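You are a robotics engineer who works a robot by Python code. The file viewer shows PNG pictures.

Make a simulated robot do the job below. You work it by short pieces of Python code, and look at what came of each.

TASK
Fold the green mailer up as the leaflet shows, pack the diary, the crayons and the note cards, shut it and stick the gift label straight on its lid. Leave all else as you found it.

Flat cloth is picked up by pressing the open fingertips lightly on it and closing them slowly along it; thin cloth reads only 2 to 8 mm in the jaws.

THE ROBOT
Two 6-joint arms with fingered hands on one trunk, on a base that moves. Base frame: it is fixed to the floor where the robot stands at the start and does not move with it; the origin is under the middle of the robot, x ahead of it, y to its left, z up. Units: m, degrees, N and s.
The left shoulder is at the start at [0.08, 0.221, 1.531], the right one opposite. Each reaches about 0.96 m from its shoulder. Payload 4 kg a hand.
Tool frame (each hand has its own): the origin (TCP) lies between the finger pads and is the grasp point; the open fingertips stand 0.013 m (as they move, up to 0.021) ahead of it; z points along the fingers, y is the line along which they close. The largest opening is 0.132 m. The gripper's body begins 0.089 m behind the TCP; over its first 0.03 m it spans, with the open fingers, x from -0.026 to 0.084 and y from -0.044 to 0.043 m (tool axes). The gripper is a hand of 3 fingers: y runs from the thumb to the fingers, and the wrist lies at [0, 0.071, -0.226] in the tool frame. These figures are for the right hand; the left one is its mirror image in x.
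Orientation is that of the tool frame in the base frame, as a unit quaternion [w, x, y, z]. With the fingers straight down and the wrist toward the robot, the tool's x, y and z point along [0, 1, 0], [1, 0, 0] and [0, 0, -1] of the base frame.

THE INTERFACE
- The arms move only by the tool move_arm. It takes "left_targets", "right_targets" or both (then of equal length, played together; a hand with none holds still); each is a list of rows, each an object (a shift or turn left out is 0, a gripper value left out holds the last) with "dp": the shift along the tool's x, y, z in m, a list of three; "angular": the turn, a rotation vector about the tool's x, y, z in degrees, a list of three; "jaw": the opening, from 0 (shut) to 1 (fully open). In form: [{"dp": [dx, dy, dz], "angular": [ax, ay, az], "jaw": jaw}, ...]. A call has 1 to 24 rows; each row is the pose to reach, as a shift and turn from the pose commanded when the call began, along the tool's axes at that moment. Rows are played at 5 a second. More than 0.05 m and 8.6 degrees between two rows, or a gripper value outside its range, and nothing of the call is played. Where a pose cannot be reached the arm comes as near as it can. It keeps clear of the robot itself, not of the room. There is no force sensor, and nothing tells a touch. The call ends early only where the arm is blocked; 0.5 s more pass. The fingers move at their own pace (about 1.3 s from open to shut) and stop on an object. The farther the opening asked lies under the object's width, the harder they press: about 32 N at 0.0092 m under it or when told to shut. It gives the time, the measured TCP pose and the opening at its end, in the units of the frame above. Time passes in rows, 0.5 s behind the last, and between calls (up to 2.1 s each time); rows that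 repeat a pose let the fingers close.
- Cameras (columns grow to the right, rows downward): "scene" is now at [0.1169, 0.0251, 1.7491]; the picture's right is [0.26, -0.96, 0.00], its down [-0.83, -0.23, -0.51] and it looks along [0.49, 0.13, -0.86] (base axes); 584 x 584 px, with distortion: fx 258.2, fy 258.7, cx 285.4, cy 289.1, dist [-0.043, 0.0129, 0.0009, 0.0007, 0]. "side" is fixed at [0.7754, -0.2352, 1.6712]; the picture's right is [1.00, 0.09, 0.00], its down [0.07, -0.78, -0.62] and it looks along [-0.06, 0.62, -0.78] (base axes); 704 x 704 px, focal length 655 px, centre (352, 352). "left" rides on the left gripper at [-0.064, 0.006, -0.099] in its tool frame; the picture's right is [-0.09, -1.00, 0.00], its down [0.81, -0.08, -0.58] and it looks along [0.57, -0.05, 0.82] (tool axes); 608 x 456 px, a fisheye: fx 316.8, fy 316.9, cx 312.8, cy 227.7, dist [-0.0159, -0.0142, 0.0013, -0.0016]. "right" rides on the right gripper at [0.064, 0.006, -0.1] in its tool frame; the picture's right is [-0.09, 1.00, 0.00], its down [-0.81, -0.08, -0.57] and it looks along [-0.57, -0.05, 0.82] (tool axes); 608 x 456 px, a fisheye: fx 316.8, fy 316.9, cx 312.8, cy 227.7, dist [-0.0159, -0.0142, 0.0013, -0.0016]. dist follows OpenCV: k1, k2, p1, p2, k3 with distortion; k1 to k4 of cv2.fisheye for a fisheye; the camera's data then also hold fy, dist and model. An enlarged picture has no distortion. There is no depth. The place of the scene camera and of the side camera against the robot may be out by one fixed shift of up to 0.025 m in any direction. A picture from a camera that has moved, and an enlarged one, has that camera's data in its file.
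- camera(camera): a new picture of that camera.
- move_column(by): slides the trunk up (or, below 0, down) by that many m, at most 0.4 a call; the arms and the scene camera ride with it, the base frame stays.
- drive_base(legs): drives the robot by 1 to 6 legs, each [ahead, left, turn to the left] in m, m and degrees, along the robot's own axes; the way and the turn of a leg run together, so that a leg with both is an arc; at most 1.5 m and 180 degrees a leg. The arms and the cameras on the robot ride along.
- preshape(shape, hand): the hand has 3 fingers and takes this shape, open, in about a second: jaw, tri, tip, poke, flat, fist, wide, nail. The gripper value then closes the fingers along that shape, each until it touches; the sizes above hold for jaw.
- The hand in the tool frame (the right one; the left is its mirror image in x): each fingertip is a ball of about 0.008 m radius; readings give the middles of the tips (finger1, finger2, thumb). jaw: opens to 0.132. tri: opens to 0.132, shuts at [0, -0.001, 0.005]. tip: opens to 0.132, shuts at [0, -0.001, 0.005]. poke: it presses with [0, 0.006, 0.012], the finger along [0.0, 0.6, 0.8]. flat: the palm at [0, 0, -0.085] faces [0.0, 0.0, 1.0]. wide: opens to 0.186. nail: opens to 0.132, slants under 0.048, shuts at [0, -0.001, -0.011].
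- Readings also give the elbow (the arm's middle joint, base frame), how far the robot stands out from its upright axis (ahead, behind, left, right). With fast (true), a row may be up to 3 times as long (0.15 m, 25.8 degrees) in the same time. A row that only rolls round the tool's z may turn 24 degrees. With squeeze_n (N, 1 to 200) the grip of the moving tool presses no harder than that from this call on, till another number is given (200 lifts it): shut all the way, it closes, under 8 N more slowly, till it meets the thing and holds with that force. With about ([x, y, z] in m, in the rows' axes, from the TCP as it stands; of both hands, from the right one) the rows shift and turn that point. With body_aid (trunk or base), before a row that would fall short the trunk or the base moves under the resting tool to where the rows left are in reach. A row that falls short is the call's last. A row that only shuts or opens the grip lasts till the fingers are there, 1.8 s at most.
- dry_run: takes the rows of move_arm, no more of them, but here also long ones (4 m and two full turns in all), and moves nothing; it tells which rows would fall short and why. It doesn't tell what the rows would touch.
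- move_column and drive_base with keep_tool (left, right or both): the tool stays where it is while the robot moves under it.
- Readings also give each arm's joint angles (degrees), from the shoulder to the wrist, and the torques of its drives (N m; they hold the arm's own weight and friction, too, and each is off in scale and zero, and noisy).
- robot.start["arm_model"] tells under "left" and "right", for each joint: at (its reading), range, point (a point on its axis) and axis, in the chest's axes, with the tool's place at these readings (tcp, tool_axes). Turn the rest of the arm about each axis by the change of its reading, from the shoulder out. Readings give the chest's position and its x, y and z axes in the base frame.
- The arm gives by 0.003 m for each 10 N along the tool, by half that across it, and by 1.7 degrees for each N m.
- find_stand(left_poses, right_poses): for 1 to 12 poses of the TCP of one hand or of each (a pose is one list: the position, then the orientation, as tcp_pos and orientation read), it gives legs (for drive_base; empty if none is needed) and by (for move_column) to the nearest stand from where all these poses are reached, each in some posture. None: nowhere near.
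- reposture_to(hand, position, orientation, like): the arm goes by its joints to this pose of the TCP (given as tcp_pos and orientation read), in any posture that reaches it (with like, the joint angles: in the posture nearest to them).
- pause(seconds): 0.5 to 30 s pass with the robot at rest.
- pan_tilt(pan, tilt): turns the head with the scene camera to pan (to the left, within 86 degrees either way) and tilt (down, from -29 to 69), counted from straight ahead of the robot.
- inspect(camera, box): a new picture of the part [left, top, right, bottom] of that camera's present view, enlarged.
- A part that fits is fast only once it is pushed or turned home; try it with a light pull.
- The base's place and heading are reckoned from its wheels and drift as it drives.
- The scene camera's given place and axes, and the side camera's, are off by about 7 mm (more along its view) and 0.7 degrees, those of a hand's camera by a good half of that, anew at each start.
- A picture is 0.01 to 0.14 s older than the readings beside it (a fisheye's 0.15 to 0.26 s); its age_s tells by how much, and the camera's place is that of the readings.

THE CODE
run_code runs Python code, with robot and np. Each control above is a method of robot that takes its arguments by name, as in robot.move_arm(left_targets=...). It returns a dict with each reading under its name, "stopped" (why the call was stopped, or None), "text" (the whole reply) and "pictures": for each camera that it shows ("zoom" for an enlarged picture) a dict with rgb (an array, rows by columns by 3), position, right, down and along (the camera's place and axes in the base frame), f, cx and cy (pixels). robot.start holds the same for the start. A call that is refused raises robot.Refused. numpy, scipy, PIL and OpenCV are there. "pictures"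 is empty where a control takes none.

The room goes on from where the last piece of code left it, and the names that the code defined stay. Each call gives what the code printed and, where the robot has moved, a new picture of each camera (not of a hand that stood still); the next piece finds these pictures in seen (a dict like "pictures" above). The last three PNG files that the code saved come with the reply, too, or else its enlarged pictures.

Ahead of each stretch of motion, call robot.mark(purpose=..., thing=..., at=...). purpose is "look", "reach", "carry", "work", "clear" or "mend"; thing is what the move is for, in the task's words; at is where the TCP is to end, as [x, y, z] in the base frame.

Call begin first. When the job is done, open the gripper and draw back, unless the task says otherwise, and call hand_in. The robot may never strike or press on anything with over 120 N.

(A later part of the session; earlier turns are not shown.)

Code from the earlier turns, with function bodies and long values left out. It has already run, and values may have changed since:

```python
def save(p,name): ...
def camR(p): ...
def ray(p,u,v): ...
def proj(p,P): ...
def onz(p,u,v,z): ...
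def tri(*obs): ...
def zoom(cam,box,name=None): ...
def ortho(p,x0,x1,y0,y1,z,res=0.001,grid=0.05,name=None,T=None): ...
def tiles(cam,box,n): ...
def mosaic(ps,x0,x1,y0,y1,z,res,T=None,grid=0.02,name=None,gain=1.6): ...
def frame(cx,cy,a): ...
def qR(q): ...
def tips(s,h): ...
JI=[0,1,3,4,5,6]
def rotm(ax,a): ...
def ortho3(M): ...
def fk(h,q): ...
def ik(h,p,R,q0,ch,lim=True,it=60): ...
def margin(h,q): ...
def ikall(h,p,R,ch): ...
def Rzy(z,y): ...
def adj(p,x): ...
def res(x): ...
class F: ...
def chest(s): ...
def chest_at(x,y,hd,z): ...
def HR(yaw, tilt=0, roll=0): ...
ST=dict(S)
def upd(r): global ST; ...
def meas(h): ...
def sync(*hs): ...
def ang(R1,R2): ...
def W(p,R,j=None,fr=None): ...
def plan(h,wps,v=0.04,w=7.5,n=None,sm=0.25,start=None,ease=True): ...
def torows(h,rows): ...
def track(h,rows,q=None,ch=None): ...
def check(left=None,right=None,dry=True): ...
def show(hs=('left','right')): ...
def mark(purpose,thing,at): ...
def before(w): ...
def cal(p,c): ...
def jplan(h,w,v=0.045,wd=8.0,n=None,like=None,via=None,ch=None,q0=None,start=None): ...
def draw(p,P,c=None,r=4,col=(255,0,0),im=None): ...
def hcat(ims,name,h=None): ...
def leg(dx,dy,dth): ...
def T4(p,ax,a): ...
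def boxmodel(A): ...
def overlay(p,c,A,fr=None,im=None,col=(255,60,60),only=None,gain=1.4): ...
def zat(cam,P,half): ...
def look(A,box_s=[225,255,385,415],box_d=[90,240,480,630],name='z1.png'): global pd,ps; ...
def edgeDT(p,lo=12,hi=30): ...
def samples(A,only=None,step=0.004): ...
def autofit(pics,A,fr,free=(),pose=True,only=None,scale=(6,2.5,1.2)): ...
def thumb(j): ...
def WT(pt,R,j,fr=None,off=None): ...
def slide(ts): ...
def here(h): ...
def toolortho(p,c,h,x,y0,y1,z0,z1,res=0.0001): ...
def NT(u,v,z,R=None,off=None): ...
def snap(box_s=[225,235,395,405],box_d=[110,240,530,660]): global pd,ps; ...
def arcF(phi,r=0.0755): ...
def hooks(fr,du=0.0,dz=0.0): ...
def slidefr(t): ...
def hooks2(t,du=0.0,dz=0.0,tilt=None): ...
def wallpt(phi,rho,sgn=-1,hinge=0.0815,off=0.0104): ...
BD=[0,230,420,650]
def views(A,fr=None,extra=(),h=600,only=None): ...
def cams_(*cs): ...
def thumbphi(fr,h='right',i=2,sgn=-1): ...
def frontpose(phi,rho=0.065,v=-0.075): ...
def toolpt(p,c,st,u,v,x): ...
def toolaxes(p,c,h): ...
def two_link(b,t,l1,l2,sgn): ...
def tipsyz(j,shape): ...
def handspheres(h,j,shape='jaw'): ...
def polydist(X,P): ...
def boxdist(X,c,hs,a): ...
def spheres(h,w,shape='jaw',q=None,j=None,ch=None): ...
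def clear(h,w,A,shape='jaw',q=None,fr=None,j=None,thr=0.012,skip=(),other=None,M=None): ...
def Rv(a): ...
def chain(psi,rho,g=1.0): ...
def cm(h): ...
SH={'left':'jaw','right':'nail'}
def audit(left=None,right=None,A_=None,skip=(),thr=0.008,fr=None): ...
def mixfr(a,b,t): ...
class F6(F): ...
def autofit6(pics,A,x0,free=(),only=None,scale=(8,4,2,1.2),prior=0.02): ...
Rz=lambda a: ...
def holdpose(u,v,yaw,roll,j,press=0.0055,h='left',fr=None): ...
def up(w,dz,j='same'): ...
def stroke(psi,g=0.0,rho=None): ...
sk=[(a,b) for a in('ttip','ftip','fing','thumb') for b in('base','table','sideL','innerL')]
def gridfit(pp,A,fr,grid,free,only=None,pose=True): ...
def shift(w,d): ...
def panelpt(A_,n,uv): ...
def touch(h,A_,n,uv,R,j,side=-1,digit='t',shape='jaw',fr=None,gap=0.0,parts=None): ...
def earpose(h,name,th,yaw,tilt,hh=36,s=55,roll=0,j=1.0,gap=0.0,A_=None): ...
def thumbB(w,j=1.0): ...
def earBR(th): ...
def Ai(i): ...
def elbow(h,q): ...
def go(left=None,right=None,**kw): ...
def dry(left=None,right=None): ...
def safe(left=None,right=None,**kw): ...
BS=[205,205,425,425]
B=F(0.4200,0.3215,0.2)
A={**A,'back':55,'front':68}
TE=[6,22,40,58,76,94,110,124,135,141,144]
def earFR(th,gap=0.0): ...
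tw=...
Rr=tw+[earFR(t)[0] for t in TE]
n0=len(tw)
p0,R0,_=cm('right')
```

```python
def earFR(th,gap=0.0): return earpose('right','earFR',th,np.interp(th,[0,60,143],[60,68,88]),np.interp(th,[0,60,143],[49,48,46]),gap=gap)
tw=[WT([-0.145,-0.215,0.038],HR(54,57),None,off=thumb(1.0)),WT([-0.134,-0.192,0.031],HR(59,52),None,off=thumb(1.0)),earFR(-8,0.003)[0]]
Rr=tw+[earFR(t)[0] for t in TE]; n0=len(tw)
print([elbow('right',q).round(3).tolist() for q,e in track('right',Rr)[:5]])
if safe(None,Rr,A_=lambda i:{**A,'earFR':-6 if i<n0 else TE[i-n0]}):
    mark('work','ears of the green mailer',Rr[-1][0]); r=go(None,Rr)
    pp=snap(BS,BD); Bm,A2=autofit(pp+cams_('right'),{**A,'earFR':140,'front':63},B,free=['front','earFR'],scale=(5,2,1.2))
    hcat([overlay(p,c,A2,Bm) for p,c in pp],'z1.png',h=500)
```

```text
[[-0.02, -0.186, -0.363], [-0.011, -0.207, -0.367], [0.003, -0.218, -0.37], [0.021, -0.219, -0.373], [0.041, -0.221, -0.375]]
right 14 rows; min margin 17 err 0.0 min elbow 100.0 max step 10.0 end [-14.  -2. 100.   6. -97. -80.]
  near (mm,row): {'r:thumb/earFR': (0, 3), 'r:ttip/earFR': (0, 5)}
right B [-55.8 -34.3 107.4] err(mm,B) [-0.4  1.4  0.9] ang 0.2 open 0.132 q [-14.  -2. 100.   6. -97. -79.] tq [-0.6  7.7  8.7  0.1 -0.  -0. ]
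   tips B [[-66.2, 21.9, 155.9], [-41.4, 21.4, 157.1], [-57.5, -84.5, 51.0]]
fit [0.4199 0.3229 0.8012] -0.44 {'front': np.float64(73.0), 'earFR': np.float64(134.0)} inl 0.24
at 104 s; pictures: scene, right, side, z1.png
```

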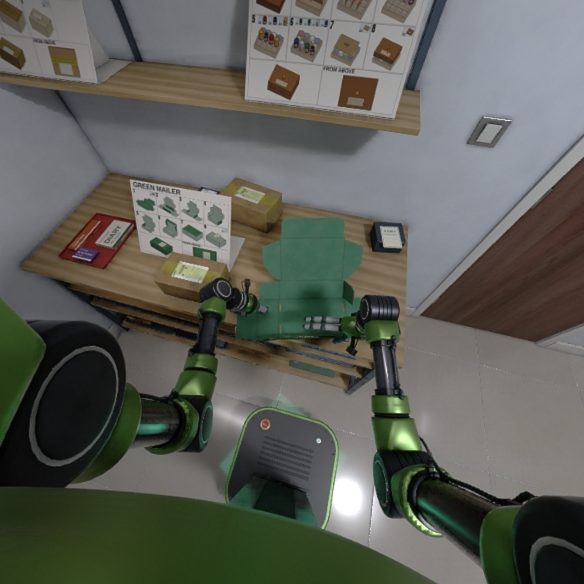

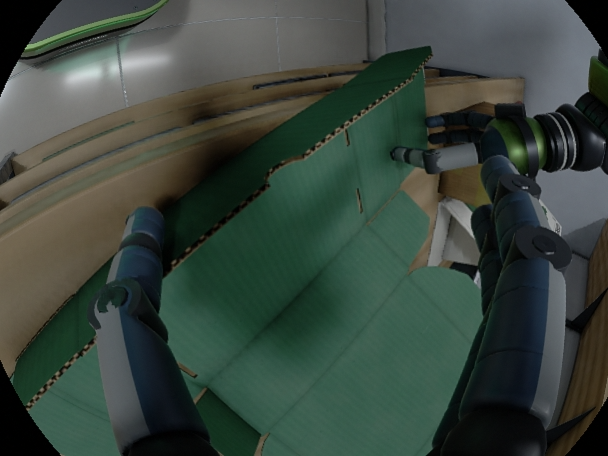

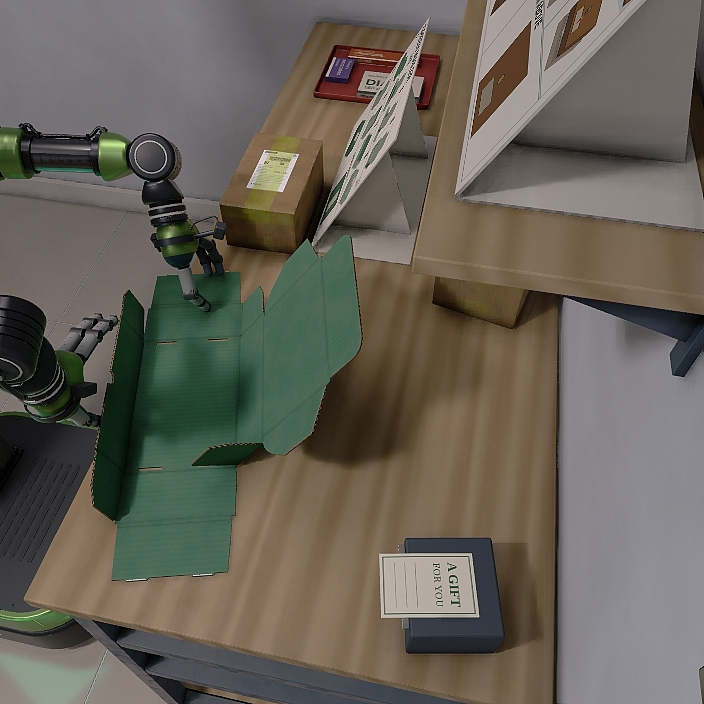

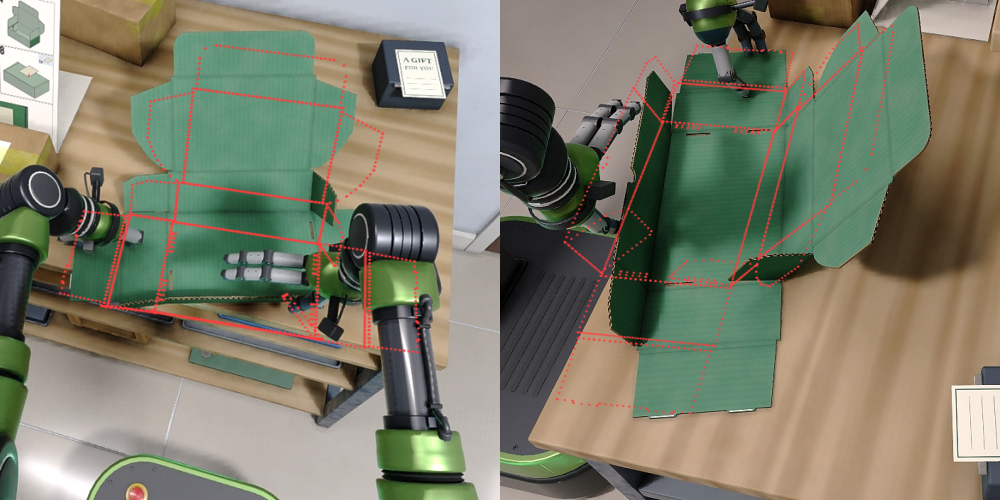

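```python
pp=snap(BS,BD)
best=None
for a0 in (8,10,12):
    piv=B.P([0.01,0.255,0]); f0=F(0,0,a0); o=piv-f0.R@np.array([0.01,0.255,0])
    Bm,A2=autofit(pp,{**A,'earFR':0,'front':80},F(o[0],o[1],a0),free=['front','back','earFR','earBR'],scale=(10,5,2,1.2))
B=Bm; show(); hcat([overlay(p,c,A2,Bm) for p,c in pp],'z1.png',h=600)
a1=zoom('side',[70,420,190,540]); a2=zoom('right',[0,250,200,456]); hcat([(255*(a['rgb']/255.)**0.6).astype(np.uint8) for a in(a1,a2)],'z2.png',h=500)
```

```text
fit [0.4595 0.3219 0.8012] 9.91 {'front': np.float64(74.5), 'back': np.float64(53.7), 'earFR': np.float64(-2.3), 'earBR': np.float64(71.9)} inl 0.59
fit [0.4595 0.3219 0.8012] 9.91 {'front': np.float64(74.5), 'back': np.float64(53.7), 'earFR': np.float64(-2.3), 'earBR': np.float64(71.9)} inl 0.59
fit [0.4595 0.3219 0.8012] 9.89 {'front': np.float64(74.4), 'back': np.float64(53.7), 'earFR': np.float64(41.1), 'earBR': np.float64(71.9)} inl 0.58
left B [ 23.8 228.3  18.4] err(mm,B) [4.3 0.3 8.4] ang 0.26 open 0.066 q [ 14.  -5.  90.  40. -78.  73.] tq [2.2 5.8 6.7 0.3 0.  0.2]
   tips B [[42.0, 267.5, 17.7], [18.6, 271.7, 11.8], [20.5, 187.9, 13.8]]
right B [-99.8 -18.  107.4] err(mm,B) [-0.2  1.4  0.9] ang 0.2 open 0.132 q [-14.  -2. 100.   6. -97. -79.] tq [-0.6  7.7  8.7  0.1 -0.  -0. ]
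   tips B [[-100.6, 39.1, 155.9], [-76.3, 34.5, 157.1], [-109.9, -67.2, 51.0]]
at 104 s; pictures: z1.png, z2.png
```

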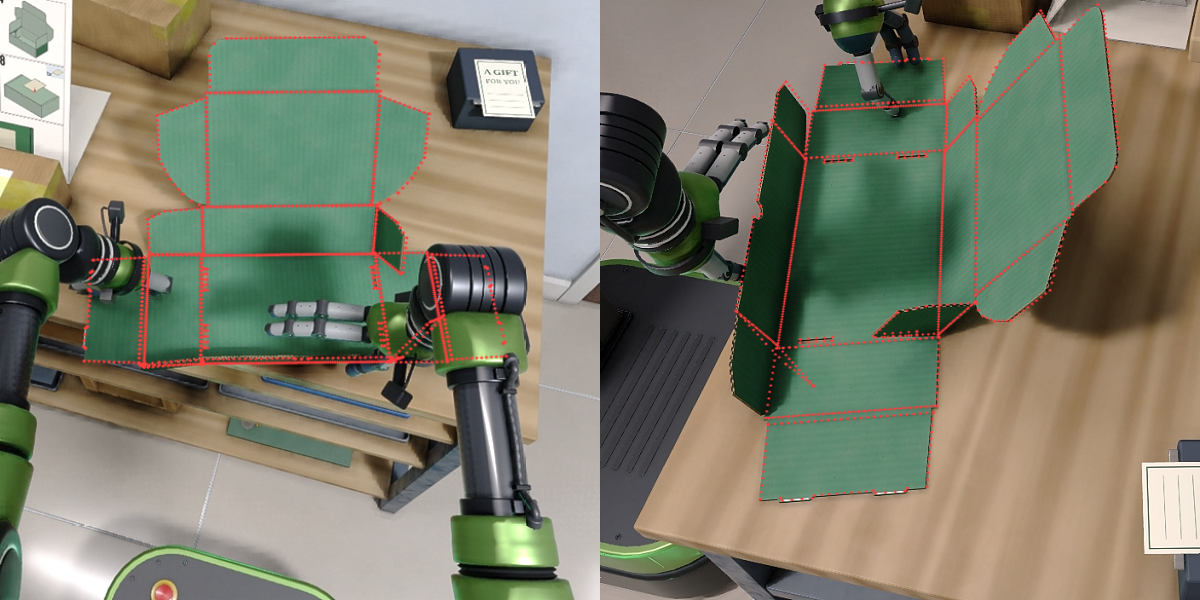

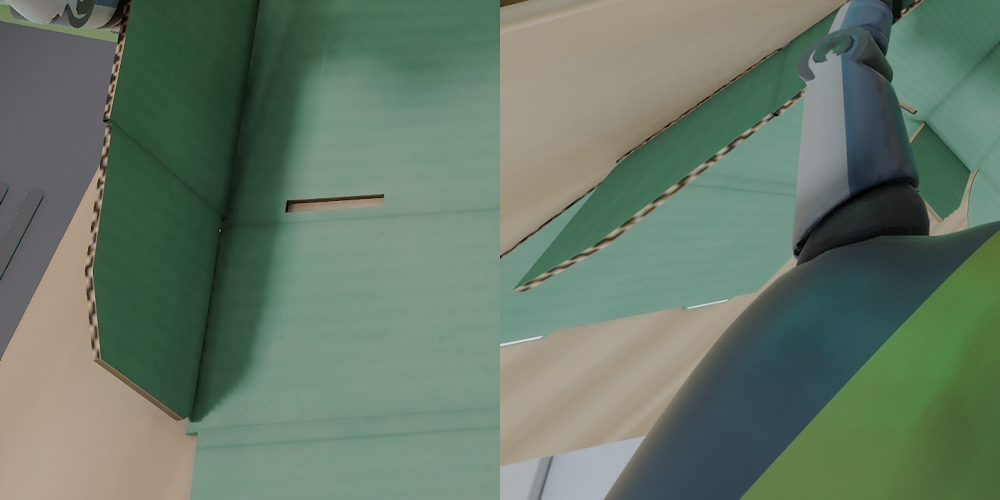

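```python
B=F(0.4595,0.3219,9.9); A={**A,'front':72,'back':54,'earFR':-2,'earBR':72}
sync('left'); p0,R0,_=cm('left')
R1=R0@rotm([1,0,0],np.radians(-1.0))
print((np.array(ST['left_fingertips'])@(R1-R0).T*1000).round(1)[:,2])
Lr=[[p0+[0,0,-z],R1,None] for z in(0.002,0.005,0.0075)]
def earFR(th,gap=0.0): return earpose('right','earFR',th,np.interp(th,[0,60,143],[55,62,82]),np.interp(th,[0,60,143],[52,49,46]),gap=gap)
tw=plan('right',[WT([-0.127,-0.095,0.048],HR(72,47),None,off=thumb(1.0)),WT([-0.128,-0.16,0.034],HR(58,51),None,off=thumb(1.0)),earFR(-5,0.003)[0]],v=0.03,ease=False)
tw=[[p,R,None] for p,R,j in tw]
TE=[8,24,42,60,78,95,110,124,135,141,144]
Rr=tw+[earFR(t)[0] for t in TE]; n0=len(tw)
if safe(Lr,Rr,A_=lambda i:{**A,'earFR':-2 if i<n0 else TE[i-n0]},skip=sk):
    mark('mend','ears of the green mailer',Rr[-1][0]); r=go(Lr,Rr)
    pp=snap(BS,BD); Bm,A2=autofit(pp+cams_('right'),{**A,'earFR':140,'front':64},B,free=['front','earFR'],scale=(5,2,1.2))
    hcat([overlay(p,c,A2,Bm) for p,c in pp],'z1.png',h=500)
```

```text
[ 0.7  0.7 -0.7]
left 3 rows; min margin 37 err 0.0 min elbow 90.0 max step 1.0 end [ 13.  -5.  90.  39. -77.  73.]
right 16 rows; min margin 18 err 0.0 min elbow 89.0 max step 5.0 end [-12.   7.  90.   6. -96. -85.]
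  near (mm,row): {'r:ttip/earFR': (0, 5), 'r:thumb/earFR': (0, 5)}
left B [ 23.9 228.5  19. ] err(mm,B) [0.  0.2 8.1] ang 0.76 open 0.0658 q [ 14.  -5.  90.  40. -78.  73.] tq [ 0.9  1.7  0.1 -0.3 -0.1  0.3]
   tips B [[42.0, 267.7, 18.4], [18.4, 271.0, 12.3], [20.7, 188.1, 14.3]]
right B [-48.4 -35.2 106.1] err(mm,B) [-1.4  0.9  1.4] ang 0.22 open 0.132 q [-12.   7.  89.   6. -96. -85.] tq [-0.7 11.7  7.9  0.2  0.  -0. ]
   tips B [[-53.1, 21.7, 154.6], [-28.5, 18.8, 155.8], [-55.1, -84.9, 49.7]]
fit [0.4621 0.3215 0.8012] 10.43 {'front': np.float64(69.6), 'earFR': np.float64(146.0)} inl 0.52
at 109 s; pictures: scene, right, side, z1.png
```

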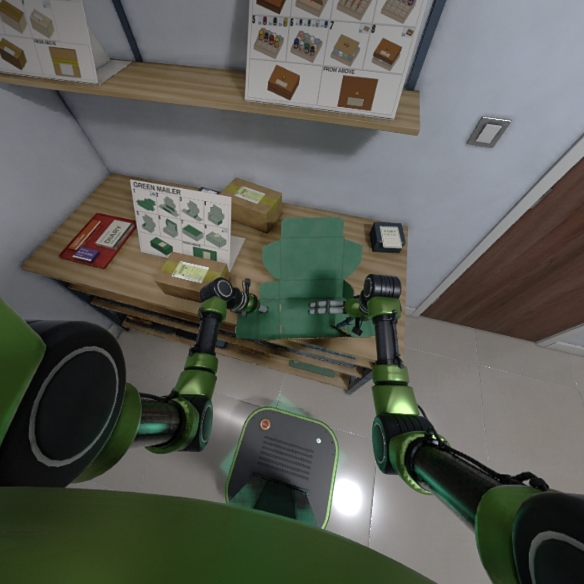

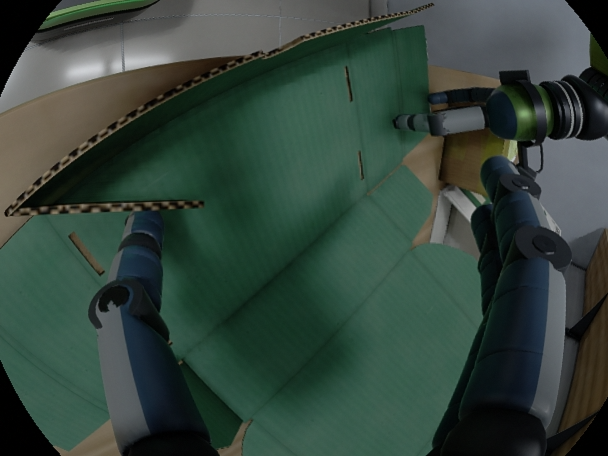

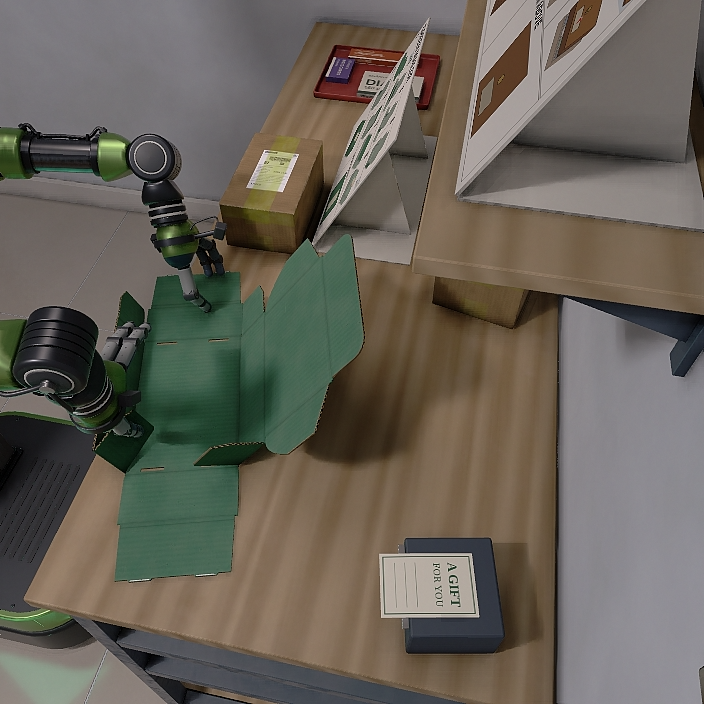

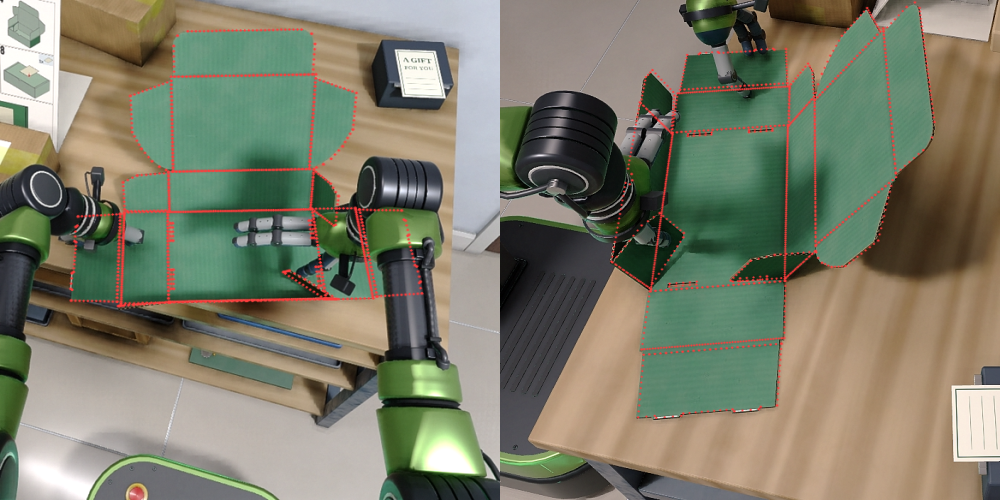

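```python
B=F(0.4621,0.3215,10.4); A={**A,'front':69,'earFR':76}
hpR=holdpose(0.004,-0.066,90,-8,0.42,press=0.007,h='right')
rel=[earpose('right','earFR',t,y,tl)[0] for t,y,tl in [(138,82,45),(122,82,43),(102,83,41),(84,84,39),(72,84,37)]]
t_end=B.inv(rel[-1][0]+rel[-1][1]@thumb(1.0))
mv=plan('right',[WT(t_end+[0.005,-0.004,0.06],HR(86,28),0.85),W([0.0,-0.068,0.115],HR(90,6,-8),0.45),up(hpR,0.025)],v=0.035,start=rel[-1][:2]+[1.0])
Rr=rel+mv+[up(hpR,z) for z in(0.012,0.004,0)]
SH['right']='jaw'
safe(None,Rr,A_=lambda i:{**A,'earFR':[138,122,102,84,76][min(i,4)]},skip=sk)
def earposeF(name,th,yaw,tilt,roll,hh=34,s=54,j=0.6,gap=0.0):
    f=1 if name[3]=='B' else -1; A2={**A,name:th}
    w=touch('left',A2,name,(f*(81.5+hh),123+s),HR(yaw,tilt,roll),j,digit='f',gap=gap,parts=['ftip','fing']); w[2]=j
    return w,A2
def earBL(th,gap=0.0): return earposeF('earBL',th,np.interp(th,[0,70,143],[92,112,125]),np.interp(th,[0,70,143],[-44,-44,-44]),np.interp(th,[0,70,143],[10,0,0]),gap=gap)
def earFL(th,gap=0.0): return earposeF('earFL',th,np.interp(th,[0,70,143],[125,105,80]),-44,0,gap=gap)
qR_=track('right',Rr)[-1][0]; oth=spheres('right',hpR,'jaw',qR_)
for f in(earBL,earFL):
    q=None
    for th in(0,25,55,85,115,143):
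        w,A2=f(th); q,e=ik('left',w[0],w[1],ST['left_joint angles'] if q is None else q,chest(ST),lim=False)
        print(th,(B.inv(w[0]+w[1]@np.array([0,0.0476,0.005]))*1000).round(),q[JI].round(),round(e,3),elbow('left',q).round(2),clear('left',w,A2,q=q,other=oth,thr=0.008))
```

```text
right 16 rows; min margin 11 err 0.0 min elbow 62.0 max step 8.0 end [-30.  18.  62. -39. -84. -68.]
  near (mm,row): {'r:ttip/earFR': (0, 0), 'r:thumb/earFR': (3, 3)}
0 [121. 177.  14.] [ 21.  43.   6.  79. -94.  55.] 0.027 [ 0.34  0.32 -0.25] {'ttip/lid': 3, 'fing/earBL': 0, 'ftip/earBL': 5, 'ttip/wingL': 5, 'wrist/parcel': -3, 'ftip/table': 5}
25 [ 97. 180.  32.] [ 22.  55. -24.  86. -86.  35.] 0.0 [ 0.38  0.34 -0.18] {'fing/earBL': 3, 'ftip/earBL': 0, 'wrist/parcel': 16}
55 [ 74. 169.  49.] [ 20.  62. -47. 100. -81.  16.] 0.0 [ 0.4   0.34 -0.14] {'fing/earBL': 7, 'ftip/earBL': 0}
85 [ 59. 143.  60.] [ 15.  65. -58. 115. -81.   6.] 0.0 [ 0.42  0.31 -0.12] {'ftip/earBL': 0}
115 [ 58. 111.  60.] [  8.  65. -60. 128. -81.   4.] 0.0 [ 0.43  0.27 -0.12] {'ftip/earBL': 0}
143 [67. 87. 54.] [  3.  64. -58. 138. -80.   4.] 0.0 [ 0.43  0.24 -0.13] {'ftip/earBL': 0}
0 [-111.  177.   26.] [ 20. -29.  98.  96. -59.  69.] 0.0 [-0.06  0.17 -0.35] {'fing/earFL': 5, 'ftip/earFL': 0}
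25 [-86. 179.  36.] [ 23. -23.  97.  90. -68.  75.] 0.0 [-0.03  0.17 -0.36] {'ftip/earFL': 0}
55 [-59. 164.  46.] [ 21. -17.  94.  87. -74.  78.] 0.0 [ 0.01  0.19 -0.37] {'ftip/earFL': 0}
85 [-44. 138.  52.] [ 16. -11.  90.  86. -79.  80.] 0.0 [ 0.05  0.21 -0.37] {'ftip/earFL': 0}
115 [-42. 113.  53.] [ 12.  -6.  85.  85. -86.  80.] 0.0 [ 0.08  0.22 -0.38] {'ftip/earFL': 0}
143 [-51.  90.  50.] [  9.  -2.  80.  84. -91.  79.] 0.0 [ 0.1   0.22 -0.38] {'ftip/earFL': 0}
at 109 s; pictures: scene, side
```

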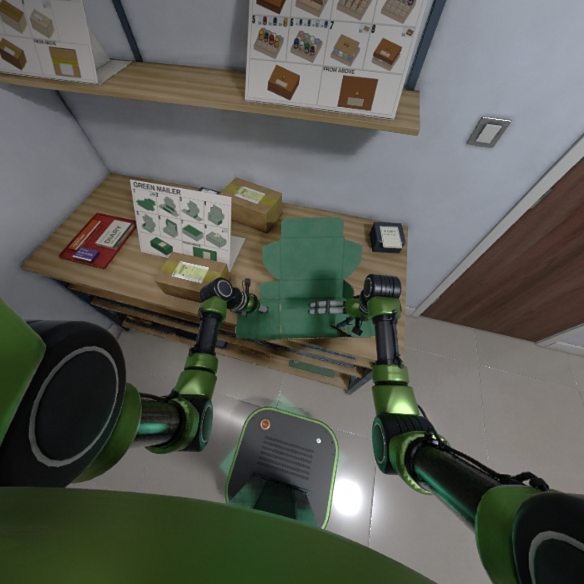

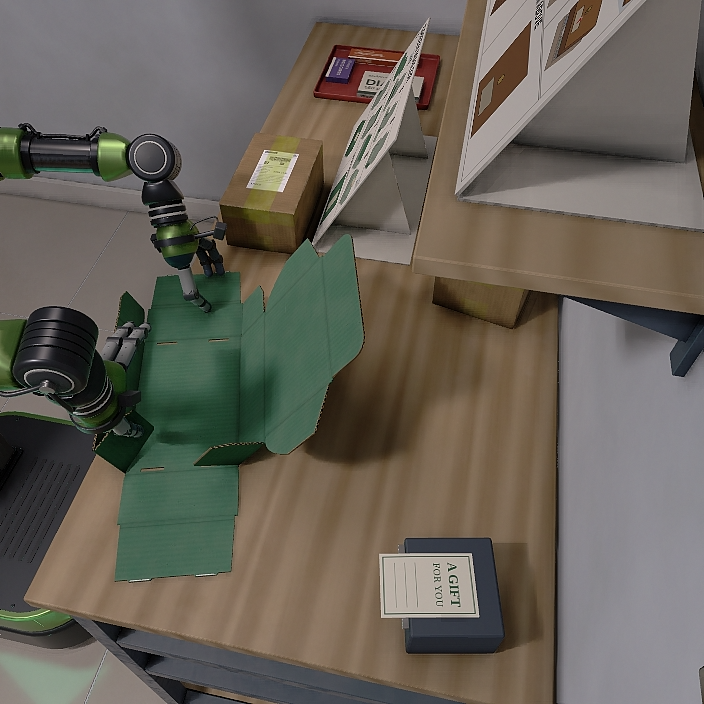

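```python
import inspect as _i
pp=snap(BS,BD)
from PIL import Image
for (p,c) in pp:
    Image.fromarray(p['rgb']).save(f'/tmp/now_{c}.png')
print(ST.keys())
```

```text
dict_keys(['stopped', 'text', 'time_s', 'left_tcp_pos', 'left_orientation', 'left_opening', 'left_shape', 'left_fingertips', 'left_joint angles', 'left_joint torques', 'left_elbow', 'right_tcp_pos', 'right_orientation', 'right_opening', 'right_shape', 'right_fingertips', 'right_joint angles', 'right_joint torques', 'right_elbow', 'trunk travel left (down, up)', 'robot x, y, heading', 'stands out', 'chest position', 'chest axes', 'head pan, tilt', 'pictures', 'arm_model', "left joints allow a turn about the tool's z of", "right joints allow a turn about the tool's z of", 'right hand out of reach, approached as far as the arm can'])
at 109 s; pictures: now_scene.png, now_side.png
```

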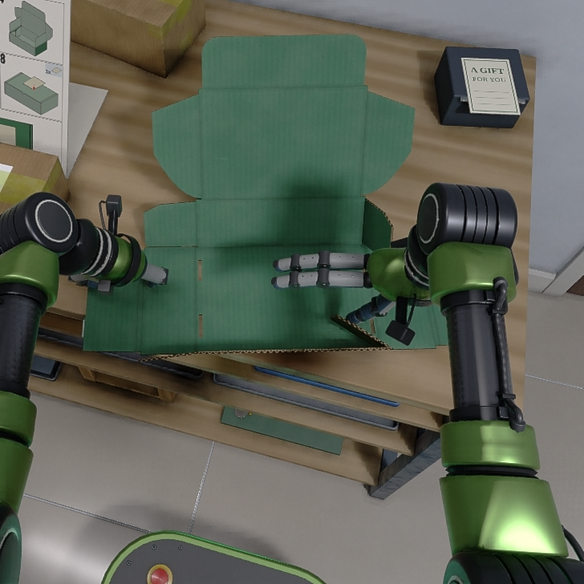

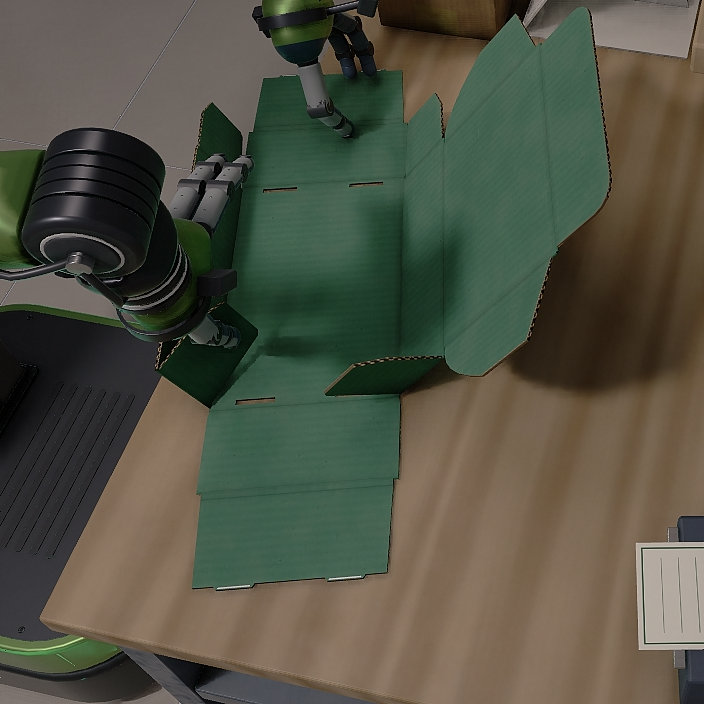

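```python
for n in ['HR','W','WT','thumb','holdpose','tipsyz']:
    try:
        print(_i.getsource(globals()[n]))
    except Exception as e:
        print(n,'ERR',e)
show()
print(len(Rr),[ (B.inv(r[0])*1000).round().tolist() for r in Rr],[round(r[2],2) for r in Rr])
print(ST['trunk travel left (down, up)'], ST['robot x, y, heading'], ST['chest position'], JI)
for h in ('left','right'):
    print([ (j.get('range')) for j in robot.start['arm_model'][h]['joints']] if 'joints' in robot.start['arm_model'][h] else robot.start['arm_model'][h])
```

```text
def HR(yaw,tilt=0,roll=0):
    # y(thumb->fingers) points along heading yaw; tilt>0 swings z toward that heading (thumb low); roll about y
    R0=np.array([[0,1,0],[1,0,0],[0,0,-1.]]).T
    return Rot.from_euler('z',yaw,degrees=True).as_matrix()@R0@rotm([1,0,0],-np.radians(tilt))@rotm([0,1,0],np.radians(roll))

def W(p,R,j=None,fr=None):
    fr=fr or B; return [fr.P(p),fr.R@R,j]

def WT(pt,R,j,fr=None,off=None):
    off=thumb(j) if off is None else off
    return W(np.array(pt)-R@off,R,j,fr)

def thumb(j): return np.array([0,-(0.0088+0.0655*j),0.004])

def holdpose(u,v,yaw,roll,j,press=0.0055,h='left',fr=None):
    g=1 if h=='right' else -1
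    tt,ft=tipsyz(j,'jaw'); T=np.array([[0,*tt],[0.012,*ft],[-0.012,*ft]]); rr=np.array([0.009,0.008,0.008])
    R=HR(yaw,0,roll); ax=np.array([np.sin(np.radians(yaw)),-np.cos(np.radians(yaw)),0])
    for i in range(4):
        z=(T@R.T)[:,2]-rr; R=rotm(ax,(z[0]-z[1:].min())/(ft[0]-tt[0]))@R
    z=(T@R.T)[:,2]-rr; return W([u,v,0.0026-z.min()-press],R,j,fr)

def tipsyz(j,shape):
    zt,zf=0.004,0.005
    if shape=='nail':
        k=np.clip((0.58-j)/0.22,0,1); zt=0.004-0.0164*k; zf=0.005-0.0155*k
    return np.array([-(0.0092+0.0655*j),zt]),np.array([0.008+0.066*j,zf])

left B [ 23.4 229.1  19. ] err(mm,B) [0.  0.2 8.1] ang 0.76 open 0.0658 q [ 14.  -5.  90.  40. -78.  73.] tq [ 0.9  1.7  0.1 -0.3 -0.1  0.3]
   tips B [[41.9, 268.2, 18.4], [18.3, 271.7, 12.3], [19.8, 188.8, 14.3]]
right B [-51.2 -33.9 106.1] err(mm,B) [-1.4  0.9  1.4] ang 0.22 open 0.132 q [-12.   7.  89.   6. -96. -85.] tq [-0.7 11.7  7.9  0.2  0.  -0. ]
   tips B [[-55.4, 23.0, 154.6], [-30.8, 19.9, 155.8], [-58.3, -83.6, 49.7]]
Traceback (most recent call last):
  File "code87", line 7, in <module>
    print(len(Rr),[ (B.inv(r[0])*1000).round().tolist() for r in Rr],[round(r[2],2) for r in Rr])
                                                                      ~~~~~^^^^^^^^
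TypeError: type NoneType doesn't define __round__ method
at 109 s; pictures: none, as the robot has not moved
```

```python
print(len(Rr),[ (B.inv(r[0])*1000).round().tolist() for r in Rr],[r[2] for r in Rr])
print(ST['trunk travel left (down, up)'], ST['robot x, y, heading'], ST['chest position'], JI)
print(robot.start['arm_model']['left'])
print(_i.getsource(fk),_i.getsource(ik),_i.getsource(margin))
```

```text
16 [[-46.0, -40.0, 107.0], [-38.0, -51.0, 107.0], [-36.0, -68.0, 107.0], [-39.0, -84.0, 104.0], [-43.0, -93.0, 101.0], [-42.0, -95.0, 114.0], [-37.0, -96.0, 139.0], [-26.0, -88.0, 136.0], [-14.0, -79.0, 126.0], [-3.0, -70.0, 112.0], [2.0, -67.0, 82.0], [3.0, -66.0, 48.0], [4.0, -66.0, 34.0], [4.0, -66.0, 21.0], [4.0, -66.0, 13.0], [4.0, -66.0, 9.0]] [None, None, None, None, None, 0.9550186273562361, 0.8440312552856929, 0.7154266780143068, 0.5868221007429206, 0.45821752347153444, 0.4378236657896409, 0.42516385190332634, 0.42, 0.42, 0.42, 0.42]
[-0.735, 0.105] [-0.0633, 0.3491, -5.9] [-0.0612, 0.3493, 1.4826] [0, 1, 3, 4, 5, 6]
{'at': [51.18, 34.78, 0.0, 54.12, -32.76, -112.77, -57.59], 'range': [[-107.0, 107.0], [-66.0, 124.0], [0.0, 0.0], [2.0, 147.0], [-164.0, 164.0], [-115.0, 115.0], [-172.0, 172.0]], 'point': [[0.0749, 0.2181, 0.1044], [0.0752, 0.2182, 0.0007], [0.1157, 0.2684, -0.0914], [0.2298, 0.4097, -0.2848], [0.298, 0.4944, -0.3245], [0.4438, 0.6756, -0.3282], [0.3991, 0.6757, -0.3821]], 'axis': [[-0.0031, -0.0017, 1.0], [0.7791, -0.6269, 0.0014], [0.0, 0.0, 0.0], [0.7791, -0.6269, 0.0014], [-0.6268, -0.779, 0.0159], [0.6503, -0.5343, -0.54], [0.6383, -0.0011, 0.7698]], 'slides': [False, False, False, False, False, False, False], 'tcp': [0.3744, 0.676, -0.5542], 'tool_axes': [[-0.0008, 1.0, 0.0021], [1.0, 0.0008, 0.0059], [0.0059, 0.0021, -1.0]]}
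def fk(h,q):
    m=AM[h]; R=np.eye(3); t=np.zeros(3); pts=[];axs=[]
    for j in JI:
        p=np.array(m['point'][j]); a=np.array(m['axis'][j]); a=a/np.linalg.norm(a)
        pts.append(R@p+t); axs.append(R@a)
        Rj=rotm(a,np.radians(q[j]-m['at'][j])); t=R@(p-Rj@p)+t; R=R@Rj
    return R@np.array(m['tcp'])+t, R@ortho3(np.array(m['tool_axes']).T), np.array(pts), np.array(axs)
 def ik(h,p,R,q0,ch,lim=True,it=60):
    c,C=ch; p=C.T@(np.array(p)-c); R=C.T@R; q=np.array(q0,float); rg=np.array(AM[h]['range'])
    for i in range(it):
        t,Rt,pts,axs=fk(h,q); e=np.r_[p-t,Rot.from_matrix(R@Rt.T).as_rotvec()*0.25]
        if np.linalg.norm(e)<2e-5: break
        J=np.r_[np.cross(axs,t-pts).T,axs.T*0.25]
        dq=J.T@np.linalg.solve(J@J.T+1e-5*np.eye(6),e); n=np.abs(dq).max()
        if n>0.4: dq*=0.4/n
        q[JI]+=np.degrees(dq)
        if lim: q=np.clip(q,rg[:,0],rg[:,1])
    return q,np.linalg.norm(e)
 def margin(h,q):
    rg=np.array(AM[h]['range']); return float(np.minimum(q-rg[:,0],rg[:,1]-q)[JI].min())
at 109 s; pictures: none, as the robot has not moved
```

```python
import linecache
ks=sorted([k for k in linecache.cache if k.startswith('code')],key=lambda k:int(k[4:]) if k[4:].isdigit() else 0)
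import time
def okq(h,q):
    e=elbow(h,q); return margin(h,q)>6 and q[3]>28 and (e[0]>-0.012 or abs(e[1])>0.285)
qR_=track('right',Rr)[-1][0]; oth=spheres('right',hpR,'jaw',qR_)
t0=time.time()
for name,ths in (('earBL',(0,70,143)),('earFL',(-3,70,143))):
    for th in ths:
        res=[]
        for yaw in (-130,-110,-90,-70,-50,-30):
            row=''
            for tilt in (30,45,60,75):
                w,A2=earpose('left',name,th,yaw,tilt,j=1.0,A_={**A,'earBL':72 if name=='earFL' else 0}); w[2]=1.0
                q,e=ik('left',w[0],w[1],[12,7,0,89,-6,-96,-85],chest(ST),lim=False)
                c=clear('left',w,A2,q=q,other=oth,thr=0.012,skip=[('ttip',name),('thumb',name)])
                m=min(c.items(),key=lambda k:k[1]) if c else ('',99)
                row+=' | %d: %s m%3d e%3d %s %3d'%(tilt,'ok' if okq('left',q) and e<1e-3 else 'XX',margin('left',q),q[3],m[0][:12].ljust(12),m[1])
            print(name,th,yaw,row)
print(time.time()-t0)
```

```text
earBL 0 -130  | 30: ok m 33 e 63 ttip/table     2 | 45: ok m 29 e 56 ttip/table     8 | 60: ok m 30 e 35 palm/wingL    11 | 75: XX m  4 e  6               99
earBL 0 -110  | 30: ok m 30 e 61 ttip/table     1 | 45: ok m 29 e 60 ttip/table     5 | 60: ok m 29 e 51 ttip/table    10 | 75: XX m 22 e 24 wrist/parcel  19
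earBL 0 -90  | 30: ok m 27 e 60 ftip/lid      -7 | 45: ok m 30 e 64 ttip/table     2 | 60: ok m 33 e 61 ttip/table     3 | 75: ok m 34 e 52 ttip/table     9
earBL 0 -70  | 30: ok m 25 e 58 fing/lid     -11 | 45: ok m 31 e 67 fing/lid      -7 | 60: ok m 38 e 69 ttip/table    -2 | 75: ok m 43 e 66 ttip/table     2
earBL 0 -50  | 30: ok m 24 e 55 fing/wingL   -11 | 45: ok m 33 e 67 fing/wingL   -11 | 60: ok m 45 e 72 ttip/table   -12 | 75: ok m 56 e 73 ttip/table    -8
earBL 0 -30  | 30: ok m 24 e 53 fing/wingL   -11 | 45: ok m 35 e 67 ttip/table   -13 | 60: ok m 50 e 76 ttip/table   -14 | 75: ok m 66 e 77 ttip/table   -14
earBL 70 -130  | 30: ok m 20 e 85               99 | 45: ok m 17 e 78               99 | 60: ok m 15 e 65               99 | 75: ok m 17 e 42               99
earBL 70 -110  | 30: ok m 17 e 84               99 | 45: ok m 17 e 83               99 | 60: ok m 18 e 75               99 | 75: ok m 19 e 62               99
earBL 70 -90  | 30: ok m 14 e 84               99 | 45: ok m 18 e 87               99 | 60: ok m 22 e 85               99 | 75: ok m 25 e 77               99
earBL 70 -70  | 30: ok m 11 e 83               99 | 45: ok m 19 e 91               99 | 60: ok m 28 e 93               99 | 75: ok m 36 e 89               99
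earBL 70 -50  | 30: ok m  9 e 82 ftip/lid       8 | 45: ok m 20 e 93               99 | 60: ok m 34 e 99               99 | 75: ok m 48 e 98               99
earBL 70 -30  | 30: ok m  8 e 82 ftip/lid      -6 | 45: ok m 20 e 95               99 | 60: ok m 38 e102               99 | 75: ok m 44 e102               99
earBL 143 -130  | 30: ok m 21 e 77 ftip/other    -5 | 45: ok m 20 e 71 fing/other    10 | 60: ok m 20 e 59 ftip/other    10 | 75: ok m 24 e 34               99
earBL 143 -110  | 30: ok m 18 e 76 ftip/other    -3 | 45: ok m 20 e 76 fing/other    18 | 60: ok m 22 e 71 ftip/other    17 | 75: ok m 24 e 59               99
earBL 143 -90  | 30: ok m 15 e 75 cam/other     15 | 45: ok m 21 e 81               99 | 60: ok m 26 e 81               99 | 75: ok m 31 e 75               99
earBL 143 -70  | 30: ok m 13 e 75 cam/other      1 | 45: ok m 21 e 85 cam/other     23 | 60: ok m 32 e 89               99 | 75: ok m 42 e 87               99
earBL 143 -50  | 30: ok m 11 e 74 cam/other      1 | 45: ok m 22 e 87 cam/other      5 | 60: ok m 37 e 94               99 | 75: ok m 51 e 95               99
earBL 143 -30  | 30: ok m 10 e 74 ftip/lid      -8 | 45: ok m 22 e 89 cam/other     -2 | 60: ok m 39 e 96 cam/other      4 | 75: ok m 48 e 98               99
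earFL -3 -130  | 30: ok m 22 e109               99 | 45: ok m 19 e106               99 | 60: ok m 15 e 98               99 | 75: ok m 10 e 85               99
earFL -3 -110  | 30: ok m 18 e109               99 | 45: ok m 21 e108               99 | 60: ok m 20 e103               99 | 75: ok m 15 e 92               99
earFL -3 -90  | 30: ok m 15 e108               99 | 45: ok m 23 e110               99 | 60: ok m 26 e107               99 | 75: ok m 24 e 99               99
earFL -3 -70  | 30: ok m 12 e108               99 | 45: XX m 25 e112               99 | 60: XX m 34 e112               99 | 75: XX m 37 e105               99
earFL -3 -50  | 30: ok m 10 e107               99 | 45: XX m 26 e114               99 | 60: XX m 31 e115               99 | 75: XX m 32 e110               99
earFL -3 -30  | 30: ok m  9 e107               99 | 45: XX m 27 e114               99 | 60: XX m 30 e116               99 | 75: XX m 27 e112               99
earFL 70 -130  | 30: ok m 17 e103               99 | 45: ok m 14 e 99               99 | 60: ok m 11 e 89               99 | 75: ok m  8 e 75               99
earFL 70 -110  | 30: ok m 13 e103               99 | 45: ok m 15 e102               99 | 60: ok m 16 e 96               99 | 75: ok m 14 e 86               99
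earFL 70 -90  | 30: ok m 10 e102 fing/other    23 | 45: ok m 17 e105               99 | 60: ok m 22 e103               99 | 75: ok m 24 e 96               99
earFL 70 -70  | 30: ok m  7 e101 fing/other    23 | 45: ok m 19 e108               99 | 60: ok m 30 e109               99 | 75: ok m 37 e104               99
earFL 70 -50  | 30: ok m  6 e101               99 | 45: ok m 20 e110               99 | 60: XX m 33 e113               99 | 75: XX m 36 e110               99
earFL 70 -30  | 30: XX m  5 e101               99 | 45: ok m 21 e110               99 | 60: XX m 32 e114               99 | 75: XX m 34 e112               99
earFL 143 -130  | 30: ok m 16 e 98 wrist/other    4 | 45: ok m 16 e 95 fing/other    12 | 60: ok m 14 e 87 fing/other    14 | 75: ok m 13 e 74 ftip/other    13
earFL 143 -110  | 30: ok m 13 e 97 palm/other    -1 | 45: ok m 17 e 98 fing/other    -2 | 60: ok m 19 e 95 fing/other     3 | 75: ok m 20 e 86 ftip/other     4
earFL 143 -90  | 30: ok m 10 e 96 palm/other    -5 | 45: ok m 18 e102 fing/other    -9 | 60: ok m 26 e101 fing/other    -4 | 75: ok m 31 e 96 ftip/other     0
earFL 143 -70  | 30: ok m  7 e 96 ftip/other   -20 | 45: ok m 20 e104 fing/other    -8 | 60: ok m 34 e107 ftip/other    -5 | 75: ok m 42 e104 ftip/other     2
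earFL 143 -50  | 30: ok m  6 e 96 palm/other    -4 | 45: ok m 21 e106 fing/other    -9 | 60: ok m 36 e110 fing/other    -3 | 75: XX m 38 e108 ftip/other     0
earFL 143 -30  | 30: ok m  6 e 96 cam/other     -1 | 45: ok m 21 e106 fing/other     0 | 60: ok m 35 e111 fing/other     5 | 75: XX m 37 e109 ftip/other     7
12.474414825439453
at 109 s; pictures: none, as the robot has not moved
```

```python
def earBL(th,gap=0.0,j=0.6):
    w,A2=earpose('left','earBL',th,np.interp(th,[0,60,143],[-100,-90,-66]),np.interp(th,[0,60,143],[66,62,52]),hh=np.interp(th,[0,60],[41,36]),j=j,gap=gap); w[2]=j; return w,A2
def earFL(th,gap=0.0,j=0.6):
    w,A2=earpose('left','earFL',th,np.interp(th,[0,60,143],[-72,-72,-84]),np.interp(th,[0,60,143],[46,48,52]),j=j,gap=gap,A_={**A,'earBL':72}); w[2]=j; return w,A2
for f in(earBL,earFL):
    for th in(-3,25,55,85,115,143):
        w,A2=f(th); q,e=ik('left',w[0],w[1],[12,7,0,89,-6,-96,-85],chest(ST),lim=False)
        print(th,(B.inv(w[0]+w[1]@thumb(0.6))*1000).round(),q[JI].round(),round(e,3),elbow('left',q).round(3),okq('left',q),clear('left',w,A2,q=q,other=oth,thr=0.010))
```

```text
-3 [118. 177.  26.] [  19.   26.   47.   26.  -81. -109.] 0.0 [ 0.266  0.284 -0.318] True {'ttip/earBL': 2, 'thumb/earBL': 0}
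25 [ 93. 177.  41.] [  19.   17.   65.   24.  -86. -101.] 0.0 [ 0.216  0.266 -0.346] True {'ttip/earBL': 0, 'thumb/earBL': 5}
55 [ 71. 163.  54.] [ 16.  10.  77.  22. -88. -92.] 0.0 [ 0.176  0.248 -0.361] True {'ttip/earBL': 0, 'thumb/earBL': 10}
85 [ 59. 138.  62.] [ 11.   5.  87.  19. -88. -77.] 0.0 [ 0.147  0.232 -0.369] True {'ttip/earBL': 0}
115 [ 59. 109.  63.] [  4.   4.  90.  14. -86. -62.] 0.0 [ 0.138  0.223 -0.371] True {'ttip/earBL': 0}
143 [69. 85. 55.] [ -2.   5.  88.   9. -85. -48.] 0.0 [ 0.149  0.217 -0.369] True {'ttip/earBL': 0}
-3 [-108.  177.   30.] [  3. -21. 110.   5. -87. -59.] 0.0 [-0.021  0.214 -0.364] False {'ttip/earFL': 1, 'thumb/earFL': 0}
25 [-82. 177.  40.] [  5. -17. 109.   6. -89. -61.] 0.0 [ 0.001  0.212 -0.369] True {'ttip/earFL': 0, 'thumb/earFL': 5}
55 [-58. 163.  49.] [  4. -14. 107.   7. -90. -59.] 0.0 [ 0.024  0.215 -0.373] True {'ttip/earFL': 0, 'thumb/earFL': 10}
85 [-44. 138.  55.] [  1. -10. 105.   8. -90. -60.] 0.0 [ 0.046  0.218 -0.375] True {'ttip/earFL': 0}
115 [-44. 109.  55.] [ -2.  -9. 103.   9. -90. -61.] 0.0 [ 0.058  0.22  -0.376] True {'ttip/earFL': 0}
143 [-56.  85.  50.] [ -5.  -8. 102.  11. -88. -62.] 0.0 [ 0.059  0.22  -0.376] True {'ttip/earFL': 0, 'thumb/earFL': 8}
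at 109 s; pictures: none, as the robot has not moved
```

```python
def earFL(th,gap=0.0,j=0.6):
    w,A2=earpose('left','earFL',th,np.interp(th,[0,60,143],[-86,-80,-84]),np.interp(th,[0,60,143],[48,48,52]),j=j,gap=gap,A_={**A,'earBL':72}); w[2]=j; return w,A2
for th in(-8,-3,25):
    w,A2=earFL(th,0.003*(th<0)); q,e=ik('left',w[0],w[1],[12,7,0,89,-6,-96,-85],chest(ST),lim=False)
    print(th,(B.inv(w[0]+w[1]@thumb(0.6))*1000).round(),q[JI].round(),round(e,3),elbow('left',q).round(3),okq('left',q),clear('left',w,A2,q=q,other=oth,thr=0.010))
c0=cm('left')
wB=earBL(-3,0.002)[0]
wps=[up(c0,0.03),WT([0.01,0.235,0.075],HR(20,15,-8),0.6),WT([0.035,0.24,0.06],HR(-45,40),0.6),WT([0.075,0.232,0.04],HR(-90,60),0.6),WT([0.112,0.222,0.024],HR(-100,66),0.6),WT([0.122,0.2,0.023],HR(-100,66),0.6),wB]
mvL=plan('left',wps,v=0.035,w=8.3,sm=0.25)
Lr=[list(c0)]*3+mvL
print(len(Lr),len(Rr))
ok=safe(Lr,Rr,A_=lambda i:{**A,'earFR':[138,122,102,84,76][min(i,4)]},skip=sk)
print(ok,[(B.inv(r[0]+r[1]@thumb(r[2]))*1000).round().tolist() for r in Lr[-9:]])
```

```text
-8 [-121.  174.   25.] [  5. -20. 108.   8. -86. -76.] 0.0 [-0.017  0.21  -0.365] False {'thumb/earFL': 3}
-3 [-115.  177.   27.] [  6. -19. 108.   8. -87. -76.] 0.0 [-0.011  0.209 -0.366] True {'ttip/earFL': 9, 'thumb/earFL': 3}
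25 [-82. 177.  40.] [  7. -15. 107.   8. -90. -74.] 0.0 [ 0.016  0.211 -0.372] True {'ttip/earFL': 0, 'thumb/earFL': 4}
30 16
left 30 rows; min margin -3 err 0.0 min elbow 45.0 max step 17.0 end [  19.   27.   46.   26.  -80. -109.]
right 16 rows; min margin 11 err 0.0 min elbow 62.0 max step 8.0 end [-30.  18.  62. -39. -84. -68.]
  near (mm,row): {'r:ttip/earFR': (0, 0), 'r:thumb/earFR': (3, 3), 'l:palm/parcel': (-3, 26), 'l:wrist/parcel': (11, 27), 'l:thumb/earBL': (6, 29), 'l:ttip/earBL': (7, 29)}
  LIMIT left
False [[46.0, 240.0, 54.0], [53.0, 239.0, 51.0], [60.0, 238.0, 47.0], [67.0, 236.0, 44.0], [73.0, 233.0, 41.0], [94.0, 227.0, 32.0], [116.0, 212.0, 24.0], [121.0, 186.0, 24.0], [120.0, 177.0, 25.0]]
at 109 s; pictures: none, as the robot has not moved
```

```python
wps=[up(c0,0.03),WT([0.02,0.215,0.075],HR(15,26,-10),0.6),WT([0.045,0.212,0.06],HR(-45,44),0.6),WT([0.085,0.217,0.036],HR(-82,56),0.6),WT([0.118,0.214,0.024],HR(-92,60),0.6),WT([0.124,0.196,0.023],HR(-97,64),0.6),wB]
mvL=plan('left',wps,v=0.035,w=8.4,sm=0.25)
Lr=[list(c0)]*3+mvL
ok=safe(Lr,Rr,A_=lambda i:{**A,'earFR':[138,122,102,84,76][min(i,4)]},skip=sk)
print(ok,[(B.inv(r[0]+r[1]@thumb(r[2]))*1000).round().tolist() for r in Lr[-9:]])
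print(np.array([q[JI] for q,e in track('left',Lr)]).round()[::2])
```

```text
left 28 rows; min margin 5 err 0.0 min elbow 46.0 max step 15.0 end [  19.   27.   46.   26.  -80. -109.]
right 16 rows; min margin 11 err 0.0 min elbow 62.0 max step 8.0 end [-30.  18.  62. -39. -84. -68.]
  near (mm,row): {'r:ttip/earFR': (0, 0), 'r:thumb/earFR': (3, 3), 'l:ttip/earBL': (6, 24), 'l:palm/parcel': (11, 25), 'l:thumb/earBL': (6, 27)}
True [[46.0, 212.0, 59.0], [54.0, 214.0, 54.0], [63.0, 216.0, 49.0], [71.0, 217.0, 44.0], [80.0, 217.0, 39.0], [96.0, 216.0, 32.0], [119.0, 210.0, 24.0], [122.0, 187.0, 24.0], [120.0, 177.0, 25.0]]
[[  13.   -5.   89.   39.  -77.   73.]
 [  13.   -5.   89.   39.  -77.   73.]
 [  13.   -5.   95.   38.  -82.   75.]
 [  12.   -3.   96.   34.  -91.   63.]
 [  11.   -1.   97.   28.  -99.   51.]
 [   9.    0.   98.   22. -105.   37.]
 [   8.    2.   99.   14. -110.   22.]
 [   8.   -0.  100.    9. -107.    5.]
 [   8.   -2.  100.    5. -103.  -12.]
 [   8.   -2.  100.    3.  -97.  -29.]
 [  12.   -1.   96.    6.  -92.  -49.]
 [  17.    4.   87.   12.  -88.  -71.]
 [  20.   13.   72.   17.  -85.  -91.]
 [  20.   26.   48.   25.  -80. -107.]]
at 109 s; pictures: scene, side
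```

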